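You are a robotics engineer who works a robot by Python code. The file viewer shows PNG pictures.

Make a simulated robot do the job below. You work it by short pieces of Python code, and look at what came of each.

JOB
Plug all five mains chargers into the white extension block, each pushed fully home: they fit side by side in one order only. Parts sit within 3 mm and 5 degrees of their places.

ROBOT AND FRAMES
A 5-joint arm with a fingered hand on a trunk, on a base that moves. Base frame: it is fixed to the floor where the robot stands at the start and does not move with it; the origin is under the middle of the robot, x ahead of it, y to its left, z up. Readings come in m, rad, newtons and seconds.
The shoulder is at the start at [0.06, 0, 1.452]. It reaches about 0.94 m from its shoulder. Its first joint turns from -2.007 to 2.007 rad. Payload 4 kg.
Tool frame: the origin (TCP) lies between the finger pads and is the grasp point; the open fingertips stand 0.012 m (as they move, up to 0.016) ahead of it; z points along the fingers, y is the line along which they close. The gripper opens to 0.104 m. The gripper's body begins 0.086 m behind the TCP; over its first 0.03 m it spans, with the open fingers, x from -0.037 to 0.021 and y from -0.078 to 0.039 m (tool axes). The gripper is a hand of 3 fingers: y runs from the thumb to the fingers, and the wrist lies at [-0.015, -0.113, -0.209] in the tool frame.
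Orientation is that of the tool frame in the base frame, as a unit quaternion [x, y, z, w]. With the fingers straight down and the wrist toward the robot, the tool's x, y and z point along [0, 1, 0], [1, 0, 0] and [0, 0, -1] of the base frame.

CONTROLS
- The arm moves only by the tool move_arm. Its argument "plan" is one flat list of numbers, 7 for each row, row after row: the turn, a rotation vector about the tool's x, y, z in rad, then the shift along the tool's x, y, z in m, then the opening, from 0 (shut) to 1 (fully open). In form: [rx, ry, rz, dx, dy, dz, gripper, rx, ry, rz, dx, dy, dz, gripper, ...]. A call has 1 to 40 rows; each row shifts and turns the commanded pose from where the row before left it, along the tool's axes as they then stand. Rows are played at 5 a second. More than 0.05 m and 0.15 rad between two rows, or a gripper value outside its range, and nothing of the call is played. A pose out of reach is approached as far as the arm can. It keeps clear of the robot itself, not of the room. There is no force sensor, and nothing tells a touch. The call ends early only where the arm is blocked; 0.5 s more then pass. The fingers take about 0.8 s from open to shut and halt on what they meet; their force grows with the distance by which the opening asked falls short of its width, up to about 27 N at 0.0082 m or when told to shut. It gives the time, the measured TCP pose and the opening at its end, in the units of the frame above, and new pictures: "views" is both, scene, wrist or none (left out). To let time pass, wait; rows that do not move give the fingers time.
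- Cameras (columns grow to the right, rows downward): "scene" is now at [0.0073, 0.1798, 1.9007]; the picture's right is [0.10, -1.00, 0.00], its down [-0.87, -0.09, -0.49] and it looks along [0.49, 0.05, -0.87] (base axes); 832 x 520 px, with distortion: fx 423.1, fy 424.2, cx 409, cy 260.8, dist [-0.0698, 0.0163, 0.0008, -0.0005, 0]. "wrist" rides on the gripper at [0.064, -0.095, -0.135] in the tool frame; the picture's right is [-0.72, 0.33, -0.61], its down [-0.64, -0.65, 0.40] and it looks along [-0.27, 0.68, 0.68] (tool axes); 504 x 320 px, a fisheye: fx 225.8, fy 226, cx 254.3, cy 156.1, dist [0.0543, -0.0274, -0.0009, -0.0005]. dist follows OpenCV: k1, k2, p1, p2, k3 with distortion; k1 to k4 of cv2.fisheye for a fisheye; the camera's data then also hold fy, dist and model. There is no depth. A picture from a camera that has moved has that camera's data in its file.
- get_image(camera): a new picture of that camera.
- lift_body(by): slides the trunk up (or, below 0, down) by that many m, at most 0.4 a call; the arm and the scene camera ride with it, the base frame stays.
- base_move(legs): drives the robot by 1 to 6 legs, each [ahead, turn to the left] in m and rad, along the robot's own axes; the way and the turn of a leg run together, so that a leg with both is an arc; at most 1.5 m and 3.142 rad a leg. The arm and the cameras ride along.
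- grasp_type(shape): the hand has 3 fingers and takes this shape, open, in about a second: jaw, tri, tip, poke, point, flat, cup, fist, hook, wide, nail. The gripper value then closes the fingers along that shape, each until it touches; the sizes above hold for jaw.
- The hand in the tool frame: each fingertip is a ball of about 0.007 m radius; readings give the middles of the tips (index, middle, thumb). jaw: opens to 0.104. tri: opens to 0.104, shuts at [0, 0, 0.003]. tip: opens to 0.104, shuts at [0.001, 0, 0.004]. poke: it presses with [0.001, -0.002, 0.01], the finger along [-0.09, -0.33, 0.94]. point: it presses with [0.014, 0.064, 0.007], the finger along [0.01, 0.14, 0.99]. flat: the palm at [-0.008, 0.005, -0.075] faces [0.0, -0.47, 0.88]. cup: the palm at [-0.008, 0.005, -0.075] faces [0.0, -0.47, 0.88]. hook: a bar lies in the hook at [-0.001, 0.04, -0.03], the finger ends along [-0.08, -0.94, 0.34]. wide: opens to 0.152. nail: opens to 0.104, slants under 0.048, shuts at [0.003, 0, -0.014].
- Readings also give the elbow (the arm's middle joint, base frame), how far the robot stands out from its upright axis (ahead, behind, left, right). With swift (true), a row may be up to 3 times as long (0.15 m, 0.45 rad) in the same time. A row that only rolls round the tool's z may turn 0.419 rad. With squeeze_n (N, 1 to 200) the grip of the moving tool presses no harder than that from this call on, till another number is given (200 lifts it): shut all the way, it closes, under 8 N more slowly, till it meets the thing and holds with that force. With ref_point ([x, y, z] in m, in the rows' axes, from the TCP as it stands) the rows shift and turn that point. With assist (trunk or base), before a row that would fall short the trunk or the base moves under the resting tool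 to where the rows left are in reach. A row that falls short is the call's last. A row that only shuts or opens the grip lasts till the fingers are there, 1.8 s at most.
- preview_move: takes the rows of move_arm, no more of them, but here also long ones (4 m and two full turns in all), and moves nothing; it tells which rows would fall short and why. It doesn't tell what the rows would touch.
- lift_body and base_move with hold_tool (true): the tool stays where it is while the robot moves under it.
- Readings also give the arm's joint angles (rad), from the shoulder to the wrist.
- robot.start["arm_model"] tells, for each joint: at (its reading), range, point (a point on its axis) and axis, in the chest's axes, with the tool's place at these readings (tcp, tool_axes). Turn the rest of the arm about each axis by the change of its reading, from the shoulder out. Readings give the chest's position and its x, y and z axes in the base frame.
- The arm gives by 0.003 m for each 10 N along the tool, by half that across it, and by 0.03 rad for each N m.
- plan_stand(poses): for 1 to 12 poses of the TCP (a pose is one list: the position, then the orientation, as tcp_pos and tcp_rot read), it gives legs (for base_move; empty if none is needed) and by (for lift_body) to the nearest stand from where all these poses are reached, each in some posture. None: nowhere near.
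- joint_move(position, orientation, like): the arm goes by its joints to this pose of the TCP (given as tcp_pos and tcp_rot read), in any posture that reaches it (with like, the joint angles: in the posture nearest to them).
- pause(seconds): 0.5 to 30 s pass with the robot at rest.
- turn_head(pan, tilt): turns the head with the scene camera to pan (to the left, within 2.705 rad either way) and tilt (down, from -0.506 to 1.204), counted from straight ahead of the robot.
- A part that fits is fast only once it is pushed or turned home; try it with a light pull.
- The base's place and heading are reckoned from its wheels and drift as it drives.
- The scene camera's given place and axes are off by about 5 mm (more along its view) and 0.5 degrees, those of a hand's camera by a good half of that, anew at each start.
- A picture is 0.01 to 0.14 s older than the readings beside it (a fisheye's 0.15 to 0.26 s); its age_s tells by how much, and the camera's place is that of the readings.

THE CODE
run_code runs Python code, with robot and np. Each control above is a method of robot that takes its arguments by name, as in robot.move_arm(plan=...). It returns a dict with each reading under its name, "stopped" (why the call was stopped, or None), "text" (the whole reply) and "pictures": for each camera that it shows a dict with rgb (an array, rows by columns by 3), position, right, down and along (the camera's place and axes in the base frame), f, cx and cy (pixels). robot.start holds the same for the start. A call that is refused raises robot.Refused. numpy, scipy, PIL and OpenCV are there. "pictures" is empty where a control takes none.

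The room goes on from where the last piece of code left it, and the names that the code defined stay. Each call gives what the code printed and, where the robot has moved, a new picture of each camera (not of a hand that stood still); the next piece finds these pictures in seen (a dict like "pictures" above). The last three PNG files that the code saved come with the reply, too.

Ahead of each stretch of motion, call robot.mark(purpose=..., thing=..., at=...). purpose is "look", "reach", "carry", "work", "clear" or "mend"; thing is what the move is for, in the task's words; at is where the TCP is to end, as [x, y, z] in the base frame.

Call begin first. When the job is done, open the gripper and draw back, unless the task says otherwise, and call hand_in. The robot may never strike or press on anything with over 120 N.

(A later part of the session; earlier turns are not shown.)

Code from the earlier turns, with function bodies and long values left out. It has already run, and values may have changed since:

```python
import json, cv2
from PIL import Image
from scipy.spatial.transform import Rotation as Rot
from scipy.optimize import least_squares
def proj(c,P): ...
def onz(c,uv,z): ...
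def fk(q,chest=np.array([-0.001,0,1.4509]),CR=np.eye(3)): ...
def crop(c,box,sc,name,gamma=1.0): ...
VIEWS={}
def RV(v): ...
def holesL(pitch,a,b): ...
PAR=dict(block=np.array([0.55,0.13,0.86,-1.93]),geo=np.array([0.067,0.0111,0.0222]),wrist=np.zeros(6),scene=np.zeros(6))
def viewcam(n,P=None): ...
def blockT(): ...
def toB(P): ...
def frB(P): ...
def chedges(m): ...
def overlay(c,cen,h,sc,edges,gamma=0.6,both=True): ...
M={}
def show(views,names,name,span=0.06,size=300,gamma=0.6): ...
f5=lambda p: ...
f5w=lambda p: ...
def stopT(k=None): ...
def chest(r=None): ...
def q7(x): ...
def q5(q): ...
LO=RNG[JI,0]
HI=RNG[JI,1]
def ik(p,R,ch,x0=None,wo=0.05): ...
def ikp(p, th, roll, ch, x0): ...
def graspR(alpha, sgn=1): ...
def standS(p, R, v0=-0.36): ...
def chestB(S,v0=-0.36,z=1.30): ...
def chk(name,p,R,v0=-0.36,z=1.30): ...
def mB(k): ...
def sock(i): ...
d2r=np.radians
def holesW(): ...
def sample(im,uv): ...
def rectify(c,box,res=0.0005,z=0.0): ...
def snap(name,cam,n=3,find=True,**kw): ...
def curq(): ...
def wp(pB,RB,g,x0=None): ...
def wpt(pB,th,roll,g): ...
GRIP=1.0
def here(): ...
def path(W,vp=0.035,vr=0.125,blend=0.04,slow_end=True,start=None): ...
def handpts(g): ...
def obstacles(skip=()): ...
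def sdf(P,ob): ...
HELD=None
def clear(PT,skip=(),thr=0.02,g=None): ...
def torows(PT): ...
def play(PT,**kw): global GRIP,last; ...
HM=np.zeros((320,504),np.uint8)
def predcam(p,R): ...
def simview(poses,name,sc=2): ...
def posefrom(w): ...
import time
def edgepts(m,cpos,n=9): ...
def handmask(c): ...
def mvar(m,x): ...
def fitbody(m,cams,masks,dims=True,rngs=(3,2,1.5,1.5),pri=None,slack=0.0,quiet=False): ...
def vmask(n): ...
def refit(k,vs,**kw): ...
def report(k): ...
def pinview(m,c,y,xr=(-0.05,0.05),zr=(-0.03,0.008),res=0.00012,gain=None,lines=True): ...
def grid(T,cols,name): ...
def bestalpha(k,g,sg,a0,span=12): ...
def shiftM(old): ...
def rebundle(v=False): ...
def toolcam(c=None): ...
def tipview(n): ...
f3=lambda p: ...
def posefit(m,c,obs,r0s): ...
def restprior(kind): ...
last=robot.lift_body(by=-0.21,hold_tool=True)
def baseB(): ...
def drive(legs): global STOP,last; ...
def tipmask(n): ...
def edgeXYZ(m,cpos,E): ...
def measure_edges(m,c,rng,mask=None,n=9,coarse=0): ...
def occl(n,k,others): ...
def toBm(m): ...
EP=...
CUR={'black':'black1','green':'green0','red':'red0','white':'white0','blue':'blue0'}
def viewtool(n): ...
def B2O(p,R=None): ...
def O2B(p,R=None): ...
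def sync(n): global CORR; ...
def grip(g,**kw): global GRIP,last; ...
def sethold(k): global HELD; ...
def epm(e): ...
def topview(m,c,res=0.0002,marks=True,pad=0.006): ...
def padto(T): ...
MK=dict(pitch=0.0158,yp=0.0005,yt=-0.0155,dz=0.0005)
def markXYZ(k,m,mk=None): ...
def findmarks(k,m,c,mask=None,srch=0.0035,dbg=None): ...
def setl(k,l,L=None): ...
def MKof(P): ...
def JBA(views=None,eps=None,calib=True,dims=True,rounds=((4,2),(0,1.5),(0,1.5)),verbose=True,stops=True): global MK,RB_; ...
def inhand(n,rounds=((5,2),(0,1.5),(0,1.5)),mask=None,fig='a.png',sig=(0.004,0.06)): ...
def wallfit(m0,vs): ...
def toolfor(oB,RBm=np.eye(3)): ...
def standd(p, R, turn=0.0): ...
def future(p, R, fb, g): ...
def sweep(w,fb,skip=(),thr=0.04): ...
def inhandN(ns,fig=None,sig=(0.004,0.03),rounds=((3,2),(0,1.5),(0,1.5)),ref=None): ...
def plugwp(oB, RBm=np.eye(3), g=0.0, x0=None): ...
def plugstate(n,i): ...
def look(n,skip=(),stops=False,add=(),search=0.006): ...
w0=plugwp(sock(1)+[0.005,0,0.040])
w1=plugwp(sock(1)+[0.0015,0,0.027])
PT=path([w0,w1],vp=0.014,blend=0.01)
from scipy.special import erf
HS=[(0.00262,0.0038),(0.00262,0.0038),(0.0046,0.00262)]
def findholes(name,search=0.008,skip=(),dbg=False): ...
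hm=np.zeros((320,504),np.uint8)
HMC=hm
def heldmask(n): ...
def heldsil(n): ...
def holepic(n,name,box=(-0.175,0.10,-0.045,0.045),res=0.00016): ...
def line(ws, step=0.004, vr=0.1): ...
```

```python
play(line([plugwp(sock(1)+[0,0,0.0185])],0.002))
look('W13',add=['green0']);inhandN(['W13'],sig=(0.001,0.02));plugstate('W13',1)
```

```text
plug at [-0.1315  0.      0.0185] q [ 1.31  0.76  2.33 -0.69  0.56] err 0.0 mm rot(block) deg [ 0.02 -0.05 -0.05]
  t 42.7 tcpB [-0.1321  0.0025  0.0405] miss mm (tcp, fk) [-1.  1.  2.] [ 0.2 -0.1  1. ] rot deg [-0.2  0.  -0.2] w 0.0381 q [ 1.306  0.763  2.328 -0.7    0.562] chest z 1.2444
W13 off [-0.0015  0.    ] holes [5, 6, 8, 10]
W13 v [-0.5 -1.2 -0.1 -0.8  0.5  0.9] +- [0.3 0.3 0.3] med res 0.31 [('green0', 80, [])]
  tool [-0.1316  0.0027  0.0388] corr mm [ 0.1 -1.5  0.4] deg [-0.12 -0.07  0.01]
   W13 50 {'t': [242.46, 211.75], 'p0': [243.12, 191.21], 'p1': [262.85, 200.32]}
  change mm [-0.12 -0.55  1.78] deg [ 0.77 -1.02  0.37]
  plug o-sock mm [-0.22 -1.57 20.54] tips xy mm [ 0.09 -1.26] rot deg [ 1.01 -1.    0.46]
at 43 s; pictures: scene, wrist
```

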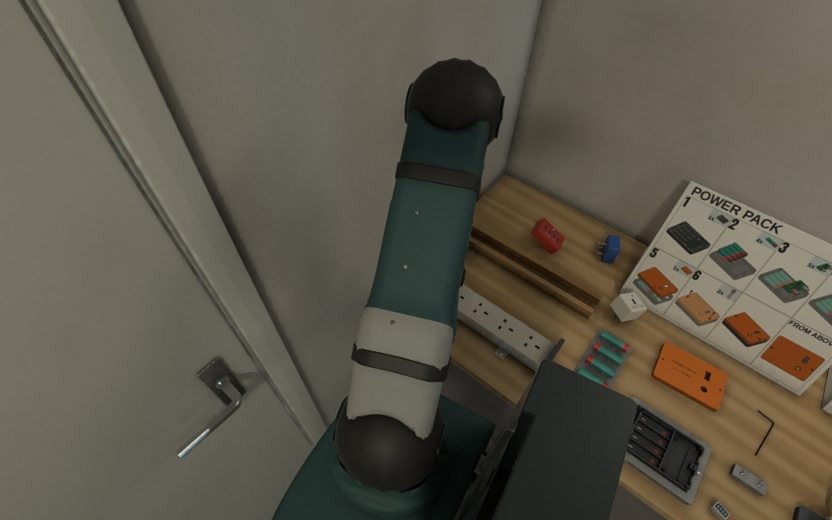

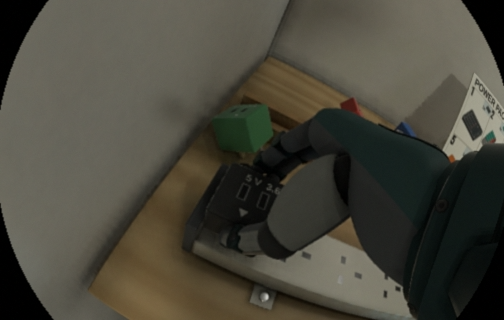

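```python
def nudge(dB,n=2,rot=(0,0,0),g=None,hold=0,**kw):
    # shift (block axes) from the commanded pose, in n even rows
    global last,GRIP
    p,R=O2B(*fk(last['joint angles'],*chest())[:2]);g=GRIP if g is None else g
    row=list(R.T@np.array(rot,float)/n)+list(R.T@np.array(dB,float)/n)+[g]
    last=robot.move_arm(plan=[float(x) for x in row*n+[0,0,0,0,0,0,g]*hold],**kw);GRIP=g
    p2,R2=O2B(*fk(last['joint angles'],*chest())[:2]);print('  moved fk mm',((p2-p)*1000).round(1),'tcp',O2B(last['tcp_pos']),'w',last['gripper_width'],last['stopped'])
nudge([0,0,-0.004])
look('W14',add=['green0']);inhandN(['W14'],'b.png',sig=(0.002,0.04));plugstate('W14',1);print(last['fingertips'])
grid([cv2.resize((np.clip(VIEWS[n]['c']['rgb'][150:270,170:300]/255,0,1)**0.5*255).astype(np.uint8),None,fx=5,fy=5,interpolation=cv2.INTER_CUBIC) for n in('W12','W13','W14')],3,'a.png')
```

```text
moved fk mm [ 0.6 -0.2 -3.9] tcp [-0.1313  0.0021  0.0354] w 0.0382 None
W14 off [-0.0025 -0.001 ] holes [5, 6, 8, 10]
W14 v [-0.4 -0.4  0.8  0.4 -1.2  0.1] +- [0.3 0.3 0.3] med res 0.36 [('green0', 81, [])]
  tool [-0.1316  0.003   0.0355] corr mm [-0.5 -1.   1. ] deg [-0.01  0.   -0.01]
   W14 52 {'t': [242.43, 211.91], 'p0': [243.31, 191.43], 'p1': [262.99, 200.7]}
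  change mm [-0.9  -0.84  1.1 ] deg [-0.17  1.64 -0.19]
  plug o-sock mm [-1.18 -2.17 18.31] tips xy mm [-1.36 -1.9 ] rot deg [0.87 0.58 0.29]
[[0.0055, 0.0259, 0.0034], [-0.0124, 0.026, 0.002], [0.0002, -0.0327, 0.0041]]
at 43 s; pictures: scene, wrist, b.png, a.png
```

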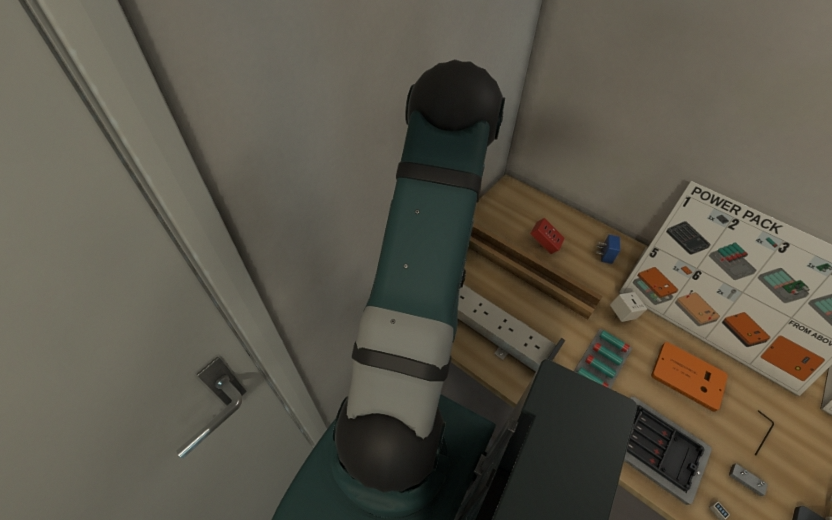

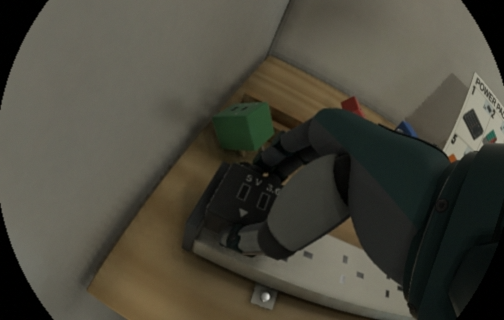

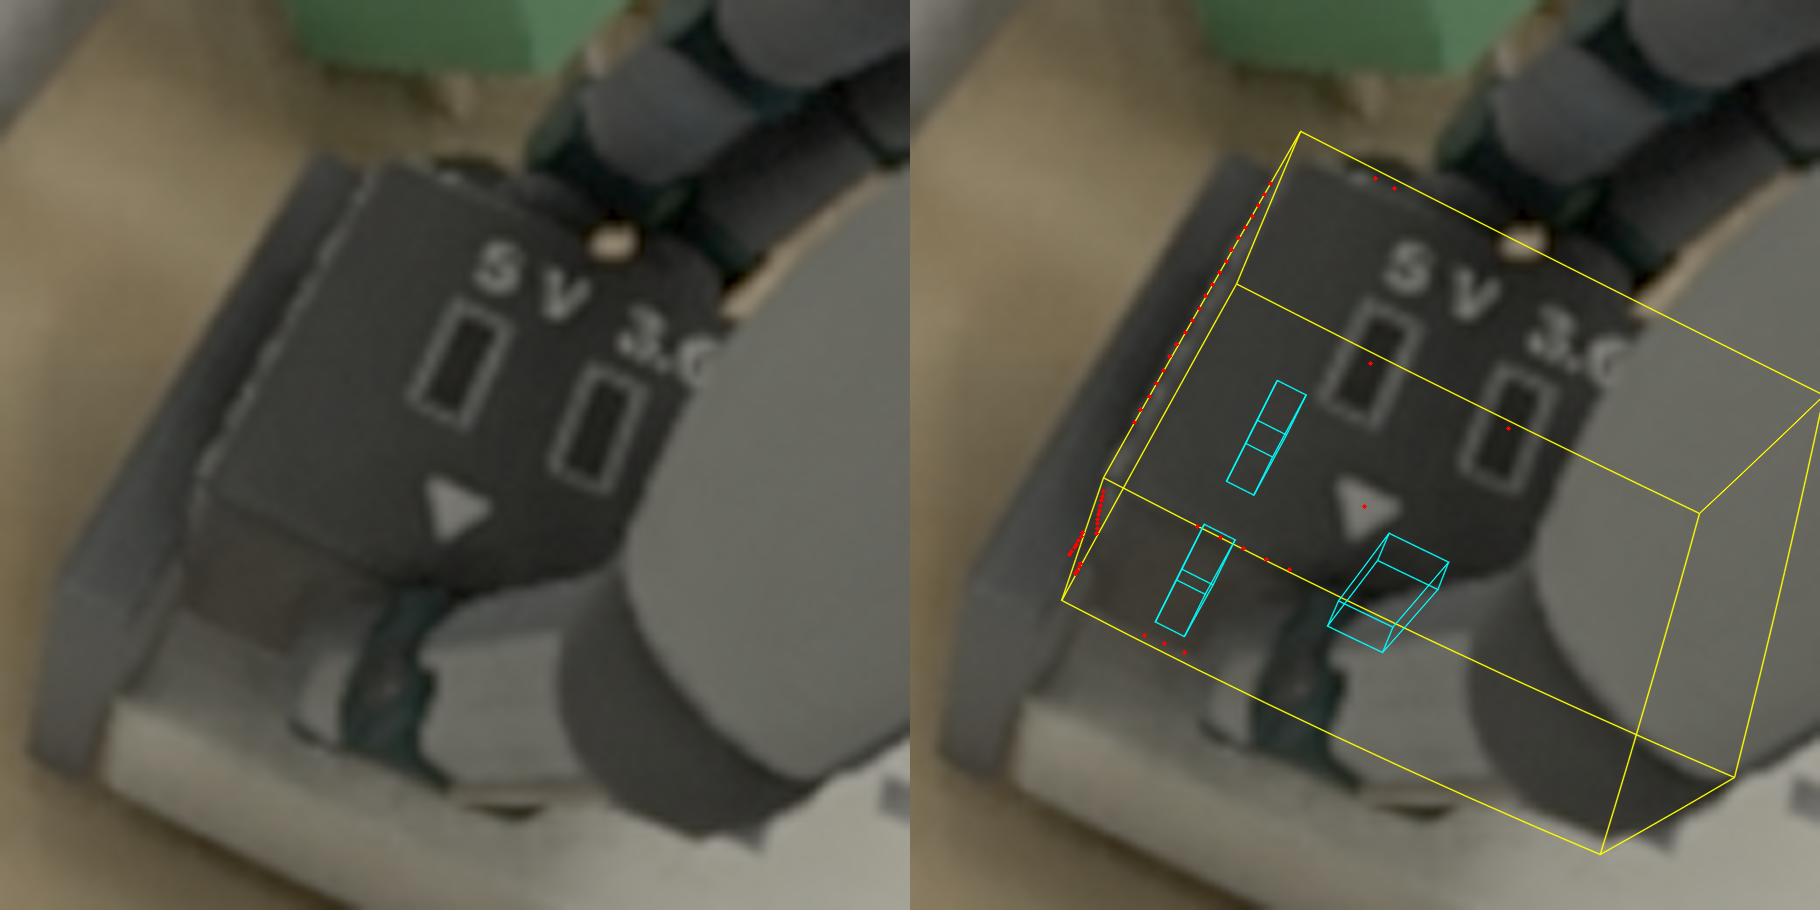

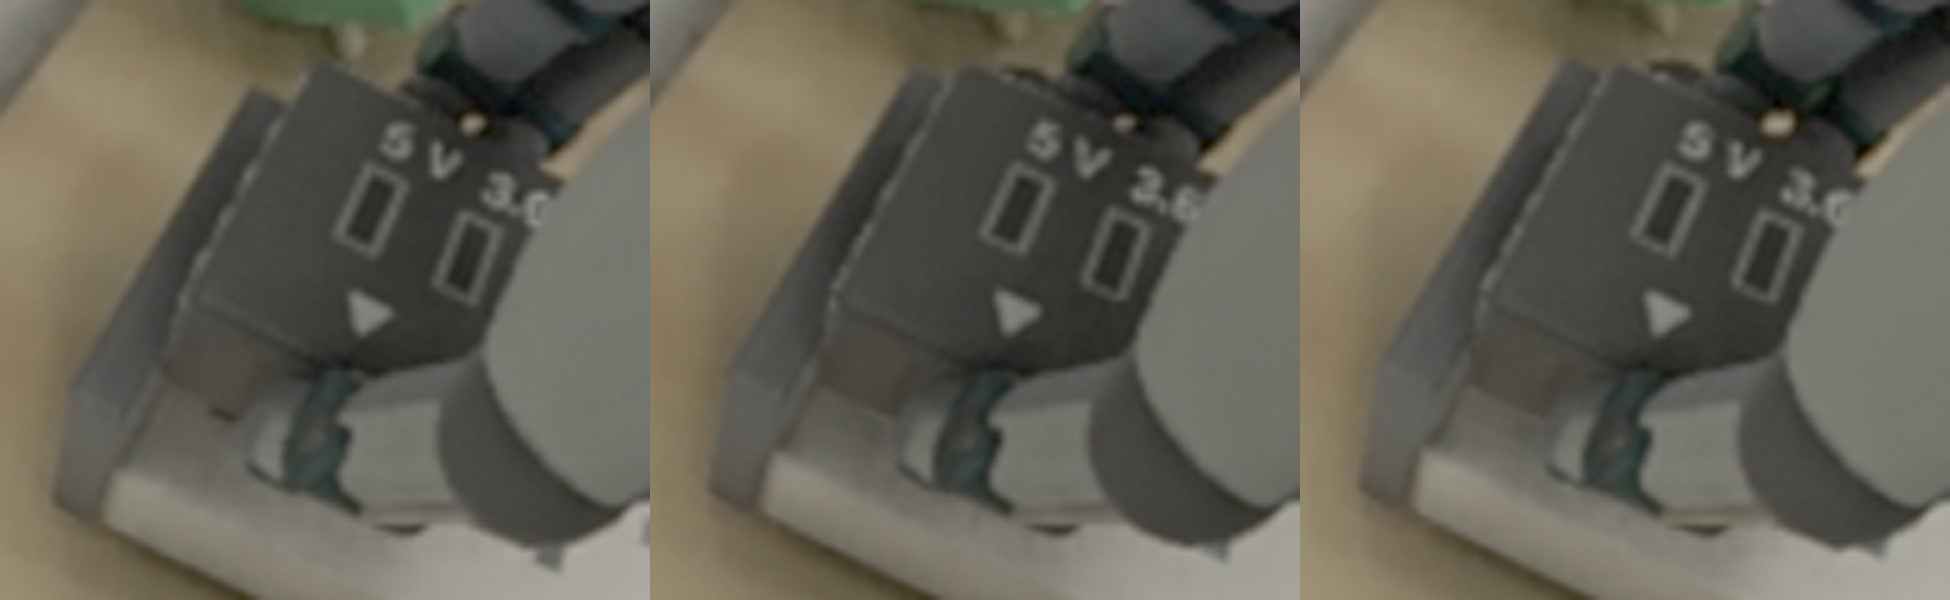

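```python
def trackmarks(n,ref):
    # rigid change of the held plug against a reference view, from the top's print only
    k=HELD['k'];m=dict(M[k]);m['o'],m['R']=ref['o'].copy(),ref['R'].copy();c0=toolcam(VIEWS[ref['n']]['c']);c1=toolcam(VIEWS[n]['c'])
    xs=np.arange(-m['l']+0.004,m['r']-0.004,0.0004);ys=np.arange(-0.0205,0.0205,0.0004);X,Y=np.meshgrid(xs,ys);P=np.stack([X.ravel(),Y.ravel(),np.full(X.size,m['h']+MK['dz'])],1)
    uv=proj(c0,P@m['R'].T+m['o']);mk=cv2.dilate(heldmask(n),np.ones((7,7)));ok=sample(mk,uv)<0.01;P=P[ok];uv=uv[ok];x=np.zeros(6)
    piv=m['R'].T@(-m['o'])
    def tf(x): 
        d=dict(m);Q=RV(x[3:]);d['R']=m['R']@Q;d['o']=m['o']+m['R']@(x[:3]+piv-Q@piv);return d
    for sg in(2.0,0.7):
        hp=lambda c:(lambda g:(cv2.GaussianBlur(g,(0,0),sg)-cv2.GaussianBlur(g,(0,0),sg+2.5)))(c['rgb'].astype(np.float32).mean(2))
        up=lambda g:cv2.resize(g,None,fx=4,fy=4,interpolation=cv2.INTER_CUBIC)
        A,B_=up(hp(c0)),up(hp(c1));from scipy.ndimage import map_coordinates as mc
        f=lambda I,uv:mc(I,[(uv[:,1]+.5)*4-.5,(uv[:,0]+.5)*4-.5],order=1);a=f(A,uv)
        def res(x):
            d=tf(x);b=f(B_,proj(c1,P@d['R'].T+d['o']));b=b*(a@a)/(a@b) if a@b>0 else b;return np.r_[(a-b)/a.std()/0.6,x[:3]/0.003,x[3:]/0.05]
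        so=least_squares(res,x,x_scale=[.001]*3+[.02]*3,diff_step=None,loss='soft_l1');x=so.x
    d=tf(x);print('  slip in grip mm',(x[:3]*1000).round(2),'deg',np.degrees(x[3:]).round(2),'rms',(so.fun[:-6].std()*0.6).round(2));HELD['o'],HELD['R']=d['o'],d['R']
inhandN(['W9','W10','W11'],sig=(0.004,0.05));REF=dict(n='W12',o=HELD['o'].copy(),R=HELD['R'].copy())
for n in('W11','W13','W14'): trackmarks(n,REF);plugstate(n,1)
nudge([0,0,-0.0195],n=5,hold=1)
look('W15',add=['green0']);trackmarks('W15',REF);plugstate('W15',1);print(last['fingertips'])
crop(VIEWS['W15']['c'],(130,100,400,320),5,'a.png',0.55)
```

```text
W9 53 {'t': [242.9, 212.11], 'p0': [243.62, 191.4], 'p1': [263.06, 200.96]}
   W10 51 {'t': [243.02, 211.98], 'p0': [243.78, 191.34], 'p1': [263.2, 200.99]}
   W11 53 {'t': [243.05, 211.98], 'p0': [243.83, 191.3], 'p1': [263.22, 200.97]}
  change mm [ 1.04  1.44 -2.92] deg [-0.49 -0.61 -0.06]
  slip in grip mm [ 0.02  0.05 -0.06] deg [ 0.02 -0.02  0.02] rms 0.05
  plug o-sock mm [ 3.51  1.16 28.34] tips xy mm [3.54 1.25] rot deg [ 0.29 -0.08 -0.36]
  slip in grip mm [0.06 0.07 0.08] deg [ 0.35 -2.37  0.31] rms 0.17
  plug o-sock mm [ 0.77 -0.76 18.77] tips xy mm [ 1.51 -0.54] rot deg [ 0.69 -2.35  0.52]
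  slip in grip mm [ 0.13 -0.16  0.27] deg [ 0.36 -1.78 -0.25] rms 0.15
  plug o-sock mm [ 0.56 -0.72 15.66] tips xy mm [ 1.13 -0.48] rot deg [ 0.74 -1.82 -0.03]
  moved fk mm [ -0.4   0.8 -13.4] tcp [-0.1325  0.0033  0.0225] w 0.0388 None
W15 off [0.    0.001] holes [5, 6, 7, 8, 10]
W15 v [-0.9 -0.7 -0.5  1.3 -1.9 -0.3] +- [0.3 0.3 0.3] med res 0.37 [('green0', 81, [])]
  tool [-0.1317  0.0034  0.0206] corr mm [-0.2 -1.4 -0.5] deg [-0.03  0.18 -0.04]
  slip in grip mm [ 0.88 -0.52  1.29] deg [ 0.09 -1.63 -0.22] rms 0.13
  plug o-sock mm [ 1.08 -0.78  1.78] tips xy mm [ 1.53 -0.65] rot deg [ 0.42 -1.41 -0.07]
[[0.0052, 0.026, 0.0039], [-0.0124, 0.026, 0.002], [0.0002, -0.0327, 0.0041]]
at 45 s; pictures: scene, wrist, a.png
```

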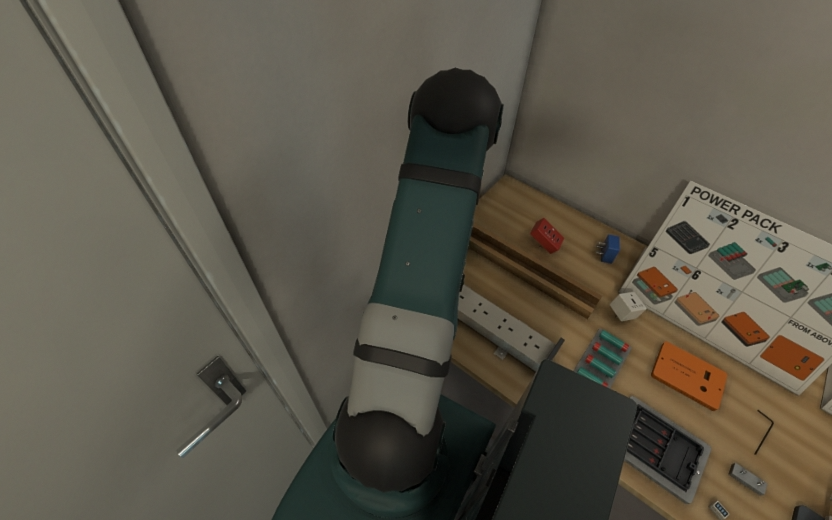

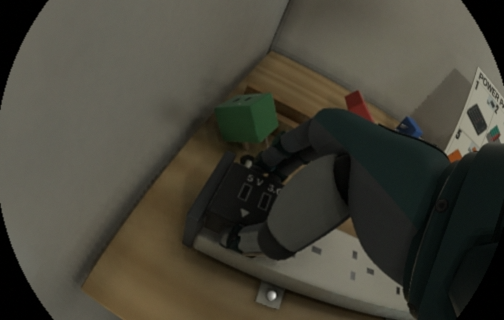

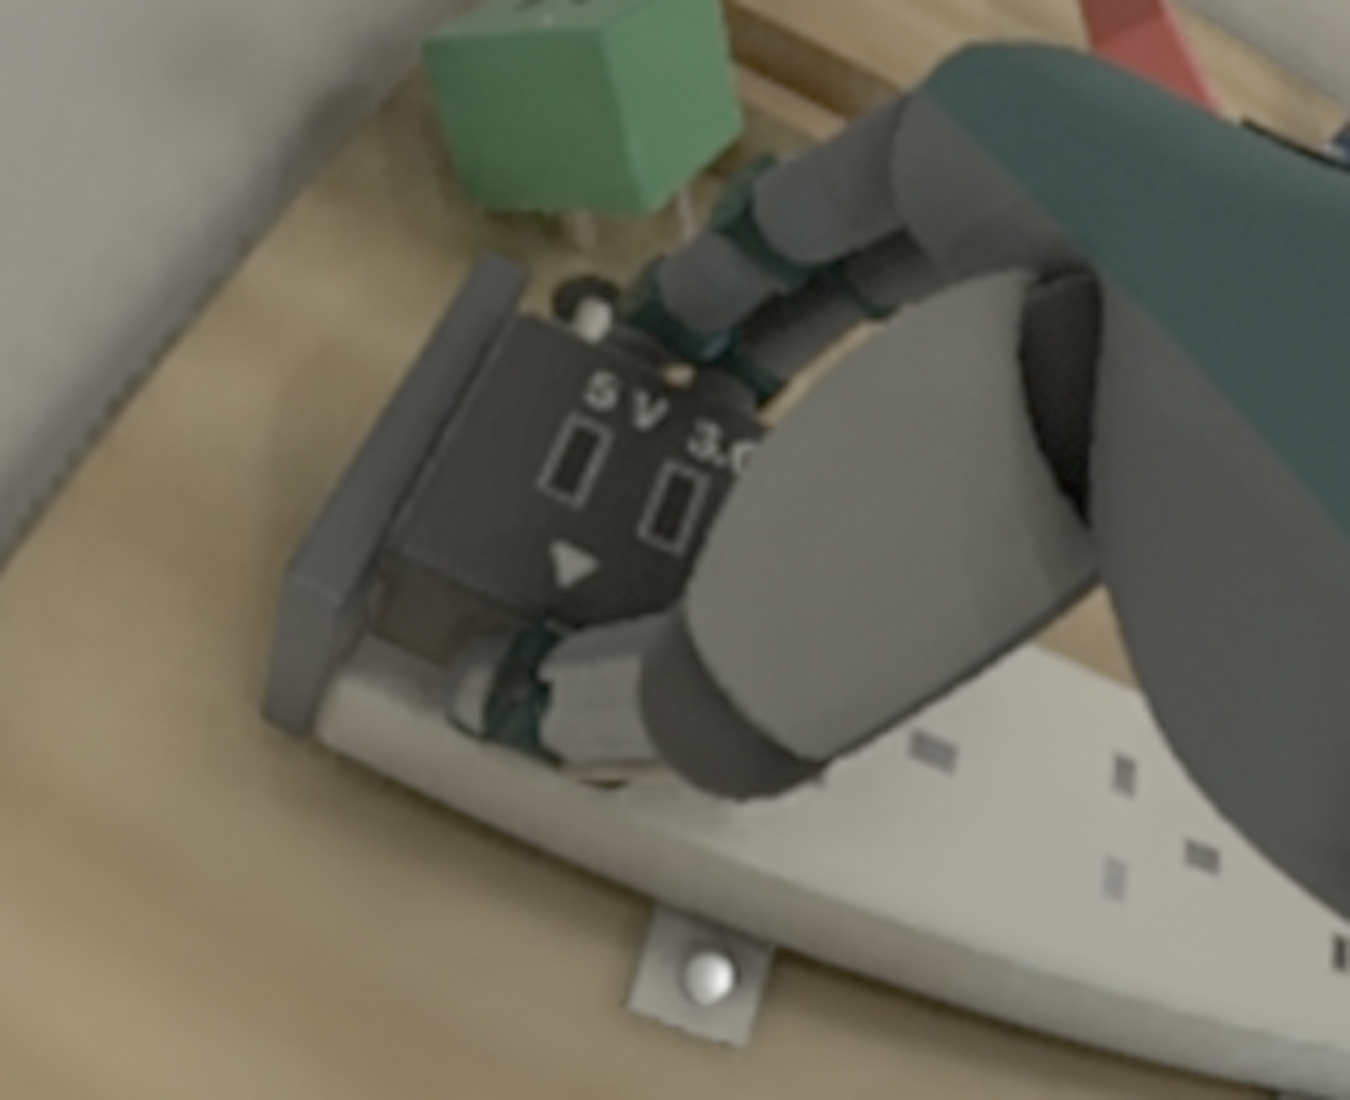

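```python
nudge([0,0,-0.006],n=2,hold=1)
look('W16',add=['green0']);trackmarks('W16',REF);plugstate('W16',1);print(last['fingertips'])
```

```text
moved fk mm [ 0.3 -0.3 -1.1] tcp [-0.1319  0.0034  0.0193] w 0.039 None
W16 off [-0.001   0.0015] holes [5, 6, 7, 8]
W16 v [-1.4 -1.1 -0.5 -0.1  0.4 -1.5] +- [0.3 0.3 0.3] med res 0.38 [('green0', 81, [])]
  tool [-0.1313  0.0035  0.0192] corr mm [-0.  -0.9 -0.9] deg [-0.04 -0.02 -0.03]
  slip in grip mm [ 1.15 -0.33  1.76] deg [-0.75 -0.98 -0.1 ] rms 0.17
  plug o-sock mm [ 1.55 -0.71  0.87] tips xy mm [ 1.81 -0.82] rot deg [-0.36 -0.85 -0.01]
[[0.0052, 0.026, 0.0039], [-0.0124, 0.026, 0.002], [0.0002, -0.0327, 0.0041]]
at 46 s; pictures: scene, wrist
```

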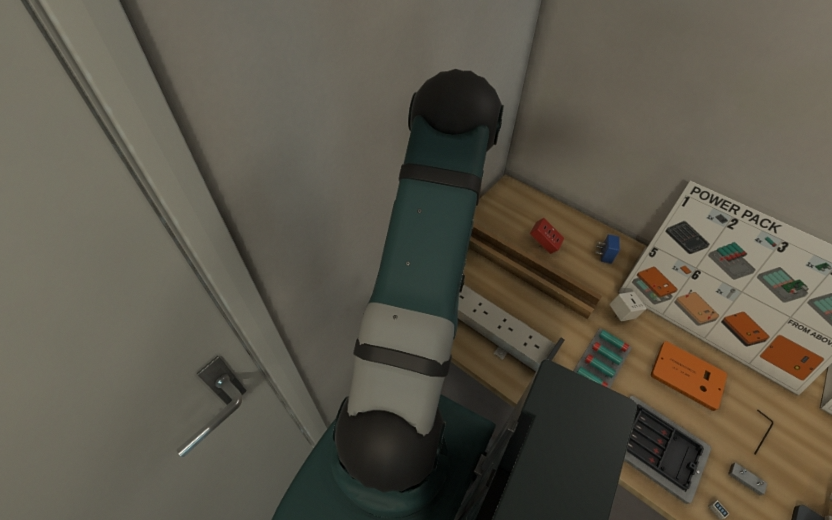

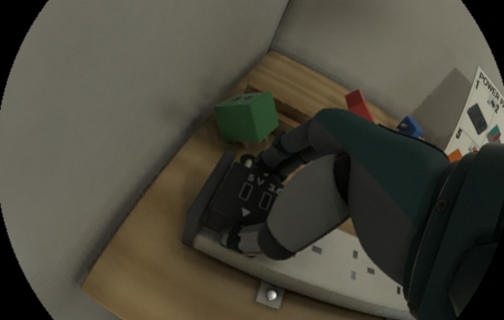

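```python
nudge([0,0,0.009],n=2)
look('W17',add=['green0']);trackmarks('W17',REF);o17,_=plugstate('W17',1)
if o17[2]<0.0025:
    nudge([0,0,0.004],n=1,hold=1)
    look('W18',add=['green0']);trackmarks('W18',REF);plugstate('W18',1)
```

```text
moved fk mm [ 0.7 -1.2  1.4] tcp [-0.1312  0.0028  0.0199] w 0.0389 None
W17 off [-0.0005  0.0005] holes [5, 6, 7, 8, 10]
W17 v [-0.6 -0.7 -0.5 -0.  -0.7 -0.4] +- [0.3 0.3 0.3] med res 0.39 [('green0', 81, [])]
  tool [-0.1313  0.0035  0.0197] corr mm [-0.7  0.3 -1.8] deg [ 0.    0.1  -0.07]
  slip in grip mm [ 1.2  -0.32  1.3 ] deg [-0.62 -1.1  -0.21] rms 0.15
  plug o-sock mm [ 1.68 -0.78  0.98] tips xy mm [ 2.01 -0.91] rot deg [-0.42 -1.04 -0.07]
  moved fk mm [ 0.1 -0.  -0.2] tcp [-0.1319  0.004   0.0195] w 0.0387 None
W18 off [0.0005 0.001 ] holes [5, 6, 7, 8, 10]
W18 v [-0.8 -0.2 -0.6  0.2 -0.1 -0.5] +- [0.3 0.3 0.3] med res 0.4 [('green0', 81, [])]
  tool [-0.1314  0.0033  0.0206] corr mm [-0.9  0.1 -0.7] deg [ 0.07  0.05 -0.02]
  slip in grip mm [1.13 0.21 0.14] deg [ 0.02 -0.51 -0.05] rms 0.16
  plug o-sock mm [ 1.4  -0.26  0.67] tips xy mm [ 1.59 -0.23] rot deg [ 0.08 -0.59  0.1 ]
at 47 s; pictures: scene, wrist
```

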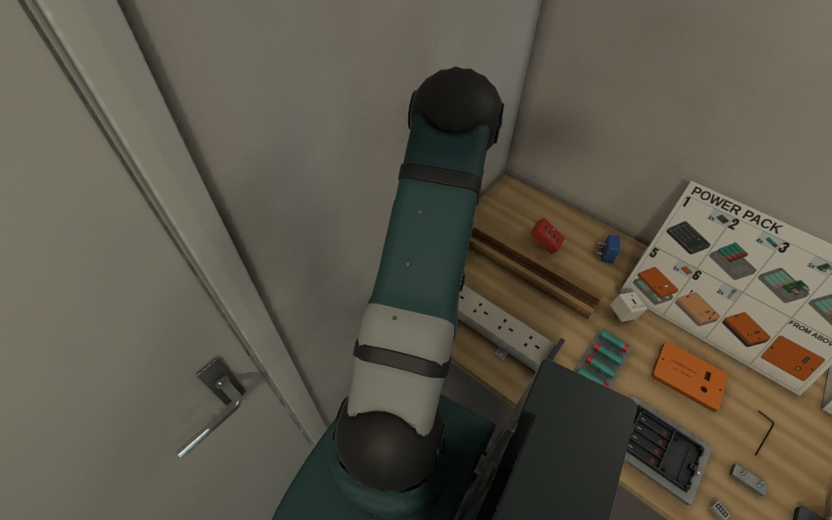

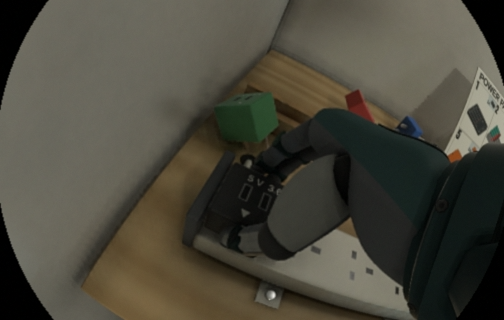

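```python
nudge([0,0,0.002],n=1)
look('W19',add=['green0']);trackmarks('W19',REF);o19,_=plugstate('W19',1)
assert o19[2]<0.002
def seated(k,i):
    global HELD
    EP[k+'In']=dict(k=k,x=np.r_[sock(i),0,0,0.],v=[]);CUR[k]=k+'In';M[k]['o']=frB(sock(i));M[k]['R']=blockT()[1].copy();HELD=None
robot.mark(purpose="clear",thing="black charger",at=list(B2O([-0.11,0.01,0.085])))
grip(0.68);seated('black',1)
def tcpfor(cont,al,sg):
    # TCP in the charger's frame that puts the middle of the finger contacts at cont
    return np.array(cont,float)-graspR(d2r(al),sg)@np.array([-0.0018,-0.001,0.0035])
al=bestalpha('blue',(0.008,0,0.014),-1,114);gB=tcpfor((0.006,0,0.0144),al,-1)
o,R=mB('blue');pg=o+R@gB;Rg=R@graspR(d2r(al),-1);wg=wp(pg,Rg,0.7)
w1=wp(pg-Rg[:,2]*0.055+[0,-0.005,0.005],Rg,0.7)
h=here();w0=h.copy();w0[:3]=B2O(O2B(h[:3])+[0.012,0,0.06]);w0[5]=0.68
wm=0.5*(w0+w1);wm[2]+=0.035
PT=path([w0,wm,w1],vp=0.04,blend=0.04);clear(PT,thr=0.035)
pv=robot.preview_move(plan=torows(PT));print(pv['text'])
```

```text
moved fk mm [-1.4  0.7  1. ] tcp [-0.1328  0.0041  0.0206] w 0.0384 None
W19 off [0.    0.001] holes [5, 6, 7, 8, 10]
W19 v [-1.  -0.5 -0.6  0.3 -0.2 -0.2] +- [0.3 0.3 0.3] med res 0.41 [('green0', 81, [])]
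  tool [-0.1314  0.0034  0.0208] corr mm [ 0.5 -0.5 -1.6] deg [-0.01  0.07 -0.14]
  slip in grip mm [1.15 0.01 0.08] deg [-0.09 -0.43 -0.04] rms 0.15
  plug o-sock mm [ 1.35 -0.41  0.77] tips xy mm [ 1.53 -0.43] rot deg [-0.07 -0.57  0.07]
  grip 0.0692 [[0.0062, 0.0433, 0.0043], [-0.0107, 0.0429, 0.0045], [-0.0003, -0.0447, 0.0012]] None
  alpha 111.8 err 0.00 deg
  wp [0.15  0.37  0.002] q [ 1.81  1.36  0.88  0.16 -0.6 ] err 0.0 mm rot(tool) deg [-0.1  0.1 -0.1]
  wp [0.131 0.357 0.057] q [ 1.79  1.18  1.07  0.14 -0.58] err 0.0 mm rot(tool) deg [-0.6  0.7 -0.5]
  rows 14 max ik err 0.0 mm clear: {'block': (31, 'ftip', 0), 'endL': (19, 'ftip', 0), 'black': (9, 'ttip', 0), 'blue': (32, 'ftip', 13)}
every row is in reach
fingertips at the last pose, as now bent (base frame): [[0.853, -0.125, 0.938], [0.854, -0.141, 0.945], [0.766, -0.133, 0.942]]
at 48 s; pictures: scene, wrist
```

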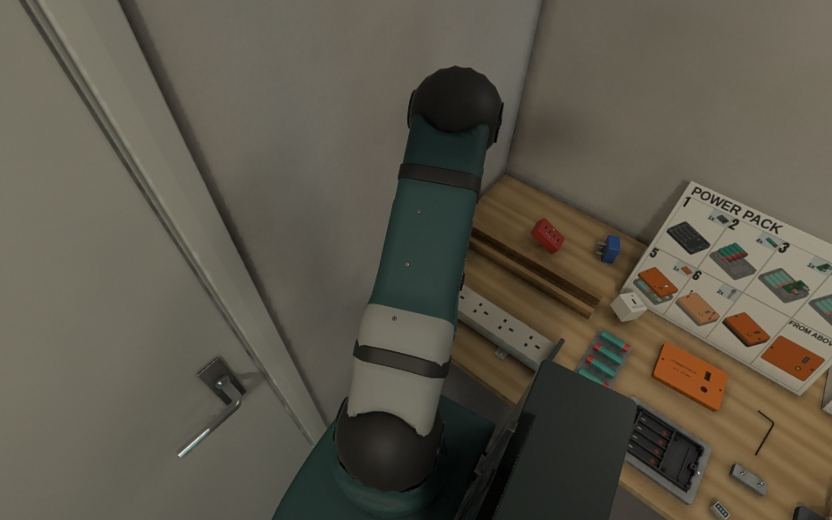

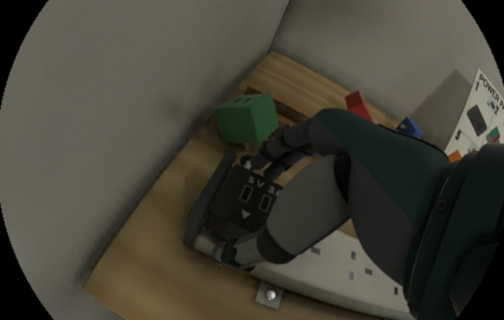

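```python
robot.mark(purpose="reach",thing="blue charger",at=list(B2O(pg)))
play(PT)
time.sleep(0.35);snap('W20','wrist',4,find=False);tipmask('W20');snap('S5','scene',3,find=False)
crop(VIEWS['W20']['c'],(0,0,504,320),3,'a.png',0.7);show(['W20'],['blue','red','white'],'b.png',0.06,560);show(['S5'],['black','green','red'],'c.png',0.06,500)
```

```text
t 51.6 tcpB [0.1337 0.3561 0.0567] miss mm (tcp, fk) [-1.6 -2.2 -0.7] [-0.4 -1.5 -0.6] rot deg [0.1 0.1 0.1] w 0.0702 q [ 1.789  1.185  1.068  0.145 -0.578] chest z 1.245
at 52 s; pictures: scene, wrist, a.png, b.png, c.png
```

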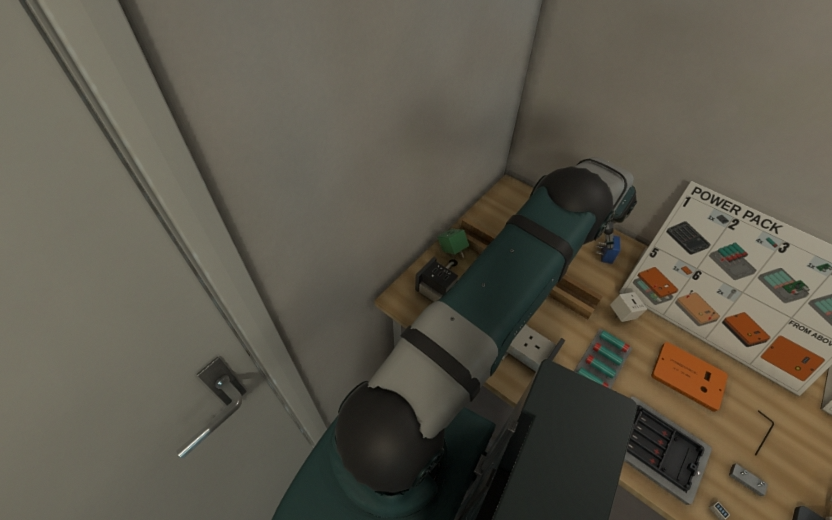

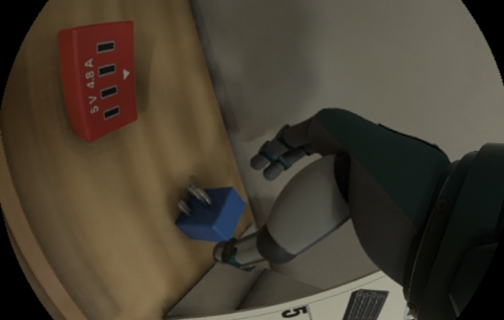

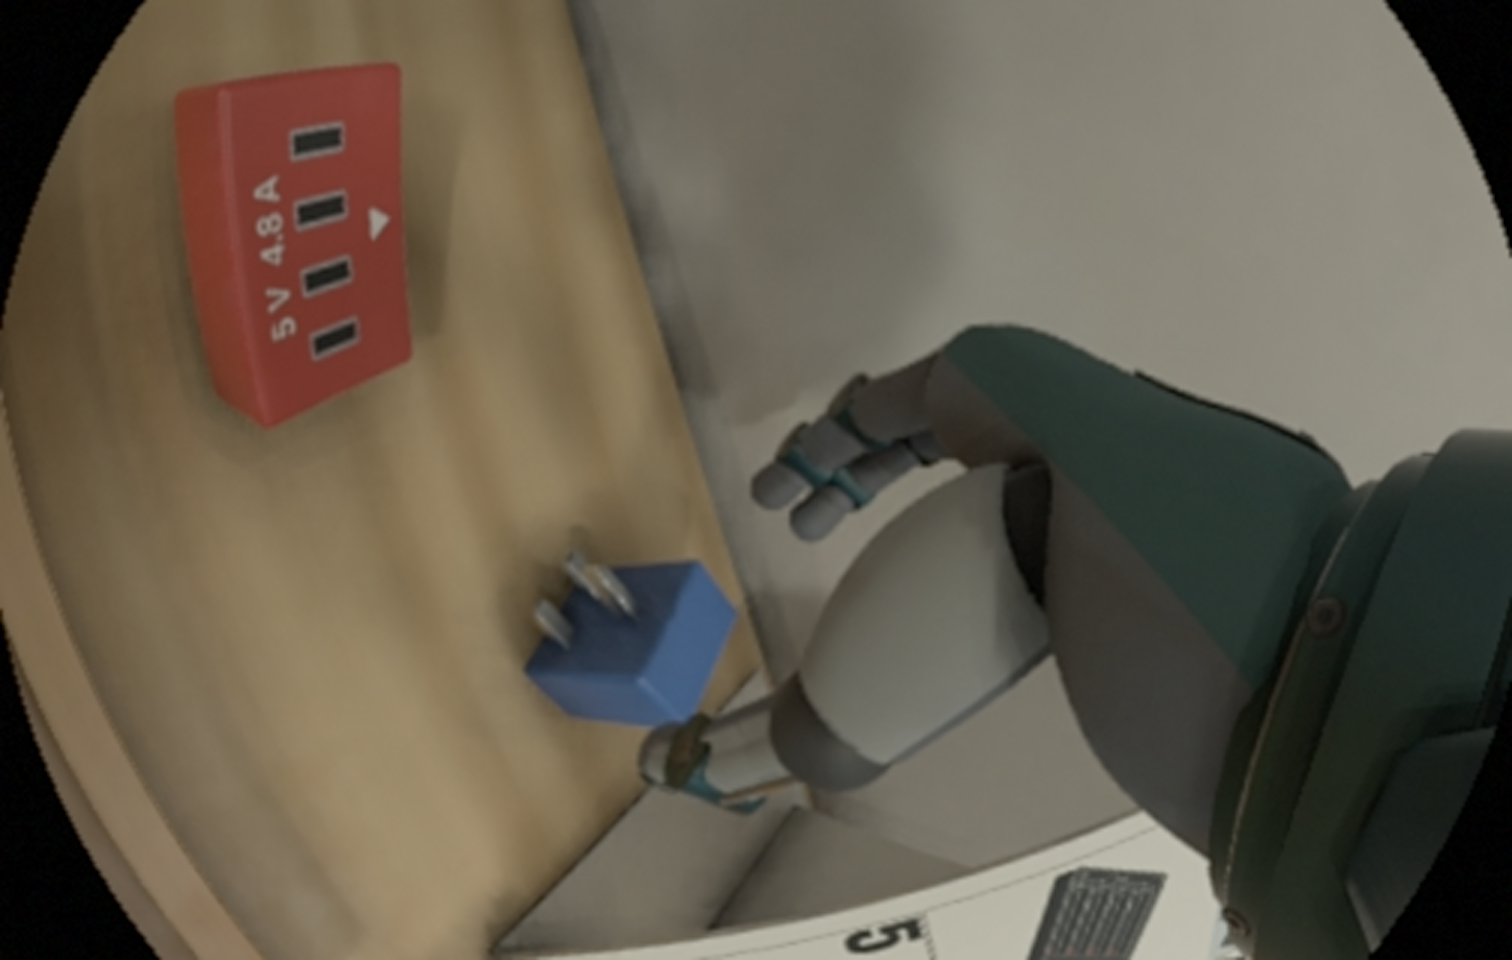

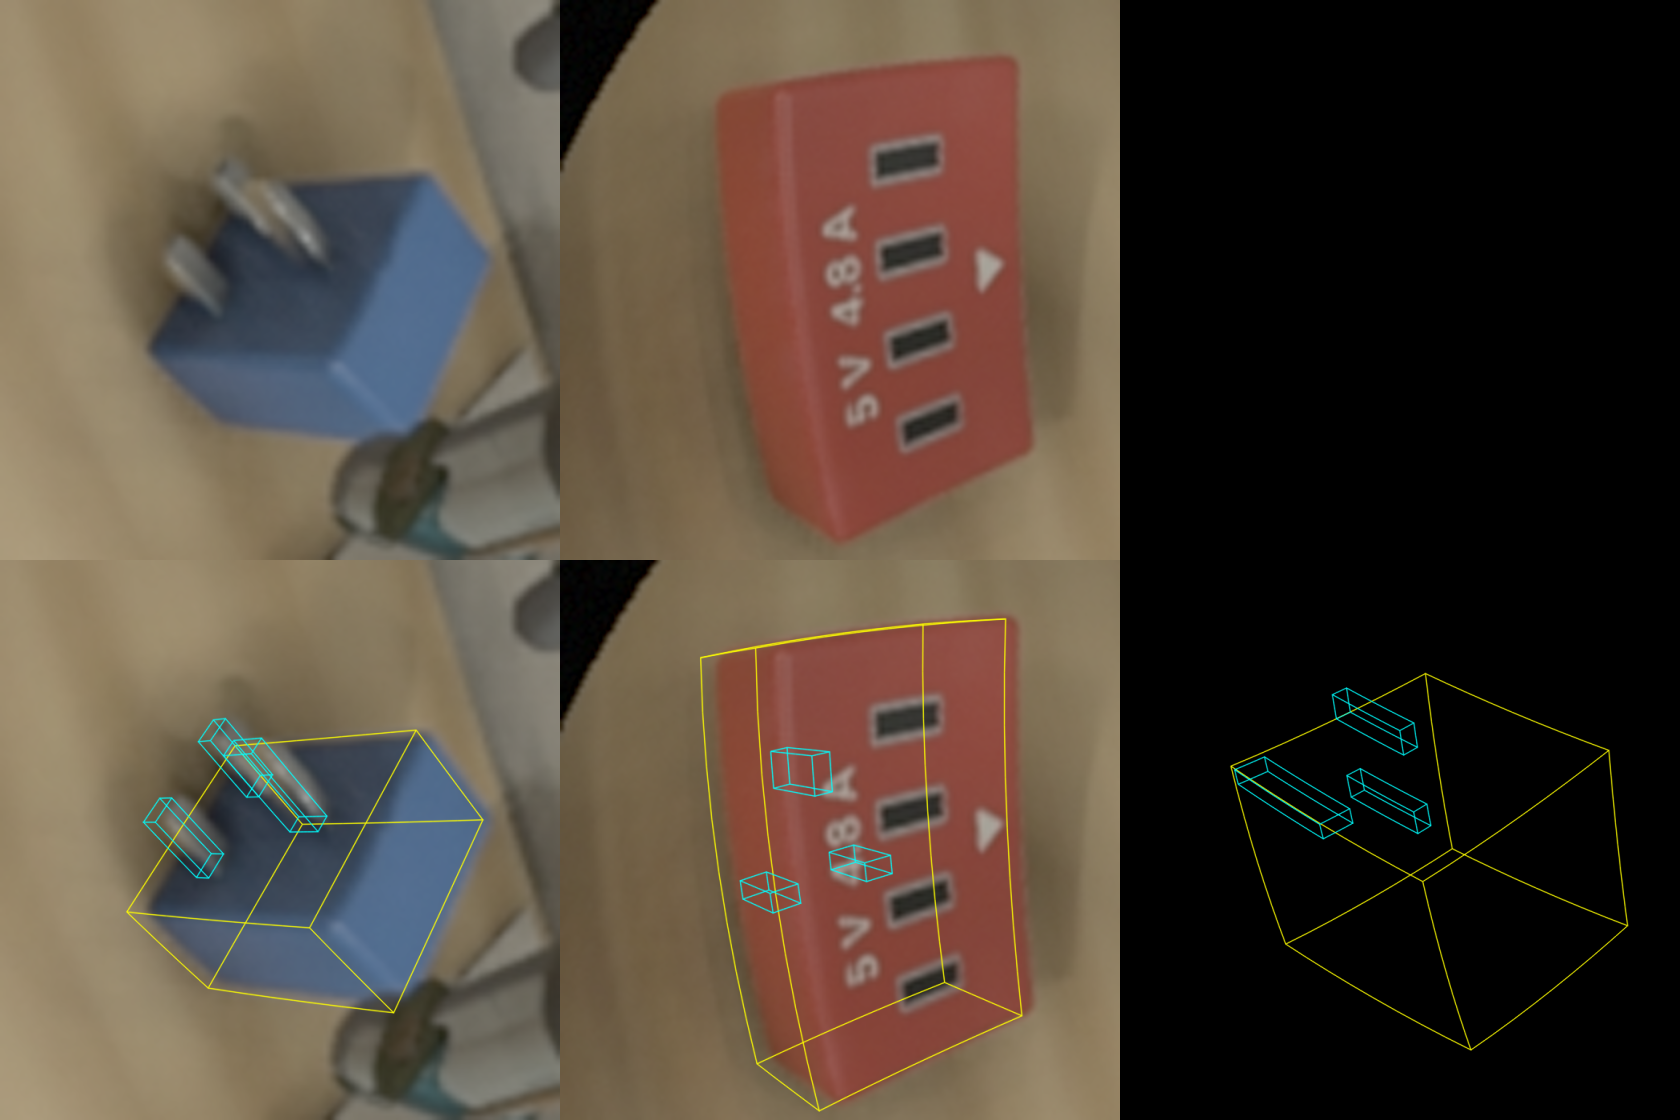

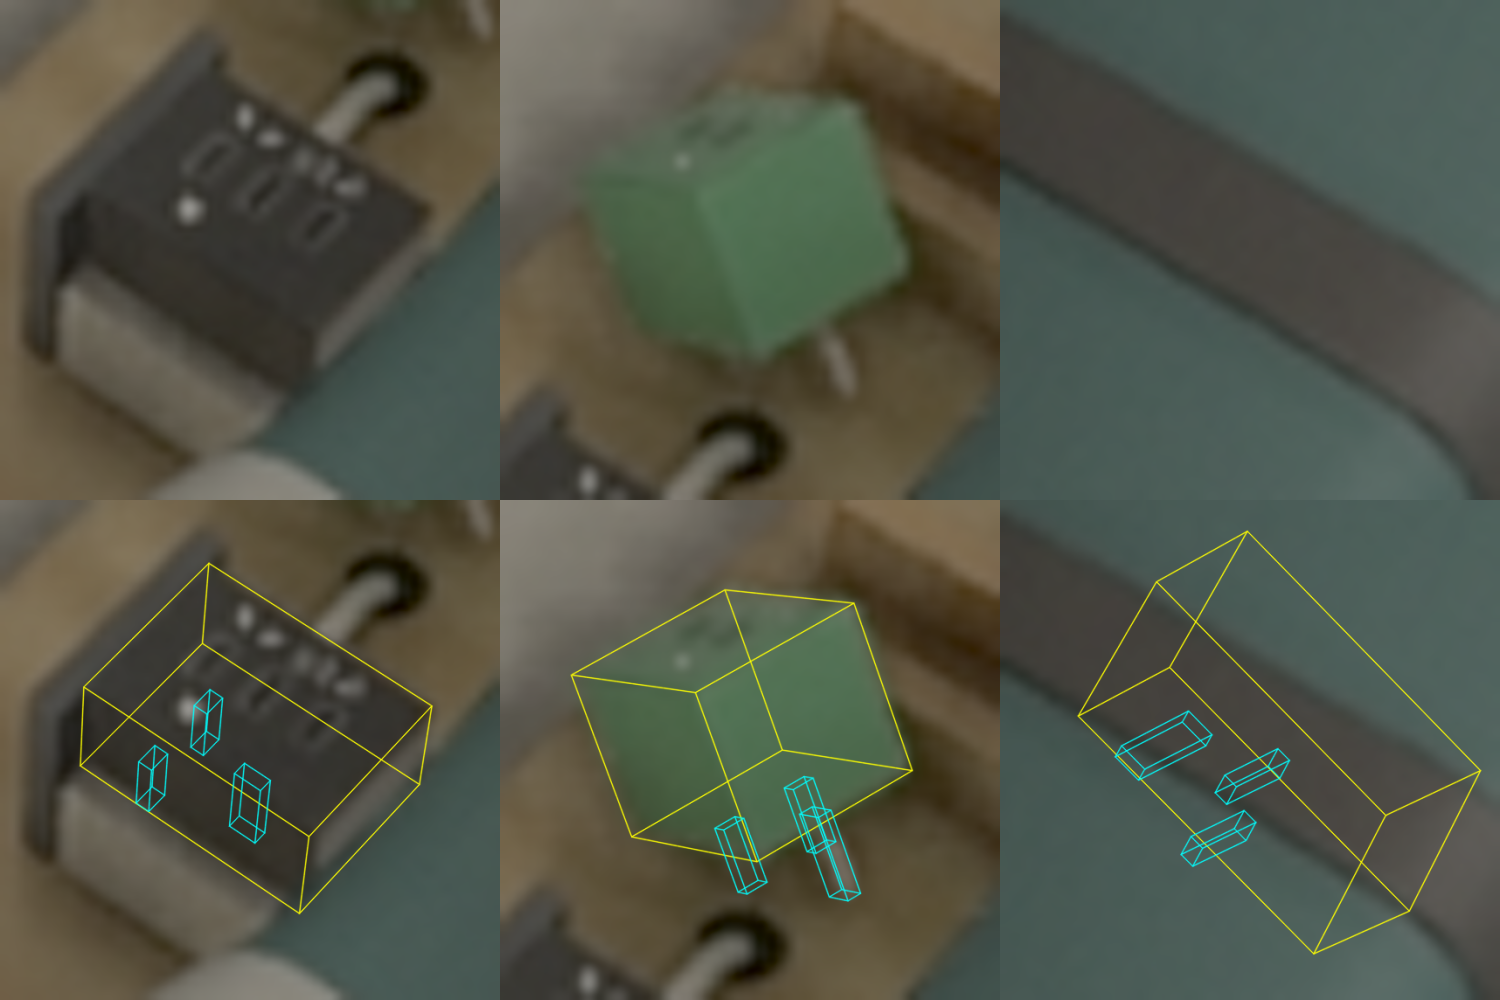

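```python
EP['blue0']['v'].append('W20');EP['red0']['v'].append('W20');EP['green0']['v'].append('S5')
findholes('S5',search=0.004,skip=range(0,12))
USE=[n for n in VIEWS if n not in('W13','W14','W16','W17','W18','W19')]
def FULL(**kw): JBA(views=[n for n in VIEWS if n not in SKIPV],eps=[e for e in EP if EP[e]['v']],**kw)
SKIPV={'W13','W14','W16','W17','W18','W19'}
FULL(rounds=((5,2),(0,1.5),(0,1.5)));sync('W20')
show(['W20'],['blue','red'],'b.png',0.055,640)
al=bestalpha('blue',(0.008,0,0.014),-1,112);gB=tcpfor((0.006,0,M['blue']['h']/2),al,-1)
o,R=mB('blue');pg=o+R@gB;Rg=R@graspR(d2r(al),-1)
PT=path([wp(pg,Rg,0.68)],vp=0.018);clear(PT,thr=0.035)
```

```text
S5 off [-0.0005  0.001 ] holes [12, 13, 14]
s_3 [ 0.0032 -0.002   0.0083] +- [0.0009 0.0012 0.0017]
block [ 0.529   0.1235  0.8869 -1.9323] +- [0.0012 0.001  0.0011 0.0019]
geo [0.0659 0.0111 0.0221] +- [0.0001 0.     0.    ]
wrist [-0.0004 -0.0019 -0.0021 -0.0014  0.0019  0.0001] +- [0.0007 0.0007 0.0011 0.0012 0.0011 0.001 ]
scene [ 0.0014  0.0017  0.0023 -0.0051  0.0034 -0.0012] +- [0.0015 0.0017 0.0016 0.0017 0.0015 0.0015]
mk [ 0.0159  0.0006 -0.0152  0.0011] +- [0.     0.0001 0.0001 0.0002]
wd [0.049  0.0015] +- [0.0002 0.0003]
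d_black l,r,h [23.3 44.1 32.4] +- [0.12 0.16 0.3 ]
d_blue l,r,h [29.1 26.7 28.7] +- [1.99 1.99 0.21]
d_green l,r,h [36.7 19.8 45.1] +- [2.   2.   0.18]
d_red l,r,h [41.3 38.2 30.4] +- [0.16 0.14 0.27]
d_white l,r,h [18.  31.4 41. ] +- [2.01 2.01 0.32]
W10 v [ 0.4  1.5  0.7 -1.8  3.4 -0.5] +- [0.5 0.5 0.4] med res 0.21 [('green0', 72, [])]
W11 v [ 0.4 -1.2  0.7 -0.4 -1.1  1.1] +- [0.5 0.5 0.4] med res 0.3 [('green0', 81, [])]
W12 v [ 0.2 -0.5  1.1 -1.8 -0.3 -0.3] +- [0.5 0.5 0.4] med res 0.32 [('green0', 77, [])]
W15 v [-0.4 -0.6 -0.7  1.4 -2.1 -0. ] +- [0.5 0.5 0.4] med res 0.27 [('green0', 81, [])]
W20 v [-0.4  0.8 -1.2 -0.8  0.4 -0. ] +- [0.7 0.7 0.6] med res 0.2 [('red0', 63, ['t', 'p0', 'p1', 'p2', 'p3']), ('blue0', 69, [])]
S5 v [-0.3 -0.   0.2  0.5 -0.1 -0.3] +- [0.8 0.8 0.8] med res 0.18 [('green0', 78, [])]
black  o [-0.1315 -0.      0.    ] l,r 23.3 44.1 Y az -0.0 tilt X 0.0 Y 0.0 zmin body 0.0 pins [-17.7 -17.7 -22.7]
blue  o [ 0.1404  0.3653 -0.0066] l,r 29.1 26.7 Y az -157.2 tilt X 89.6 Y -0.3 zmin body -35.8 pins [-19.9 -19.8   0.4]
green  o [-0.1519  0.1202 -0.013 ] l,r 36.7 19.8 Y az -14.7 tilt X 38.1 Y -0.2 zmin body -35.7 pins [-35.  -34.9 -26.4]
red  o [-0.0024  0.2977 -0.0136] l,r 41.3 38.2 Y az -171.5 tilt X 31.4 Y -0.3 zmin body -35.3 pins [-35.6 -35.5 -29.3]
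white  o [ 0.2574  0.221  -0.0141] l,r 18.0 31.4 Y az -122.3 tilt X 12.5 Y -0.3 zmin body -18.1 pins [-34.3 -34.2 -34.7]
  tool [0.1327 0.3551 0.056 ] corr mm [-0.4 -1.5 -1.7] deg [-0.02 -0.11 -0.07]
  alpha 112.3 err 0.00 deg
  wp [0.15  0.371 0.002] q [ 1.81  1.37  0.86  0.17 -0.6 ] err 0.0 mm rot(tool) deg [-0.1  0.1 -0.1]
  rows 5 max ik err 0.0 mm clear: {'table': (22, 'ftip', 4), 'blue': (10, 'ttip', 4)}
at 52 s; pictures: b.png
```

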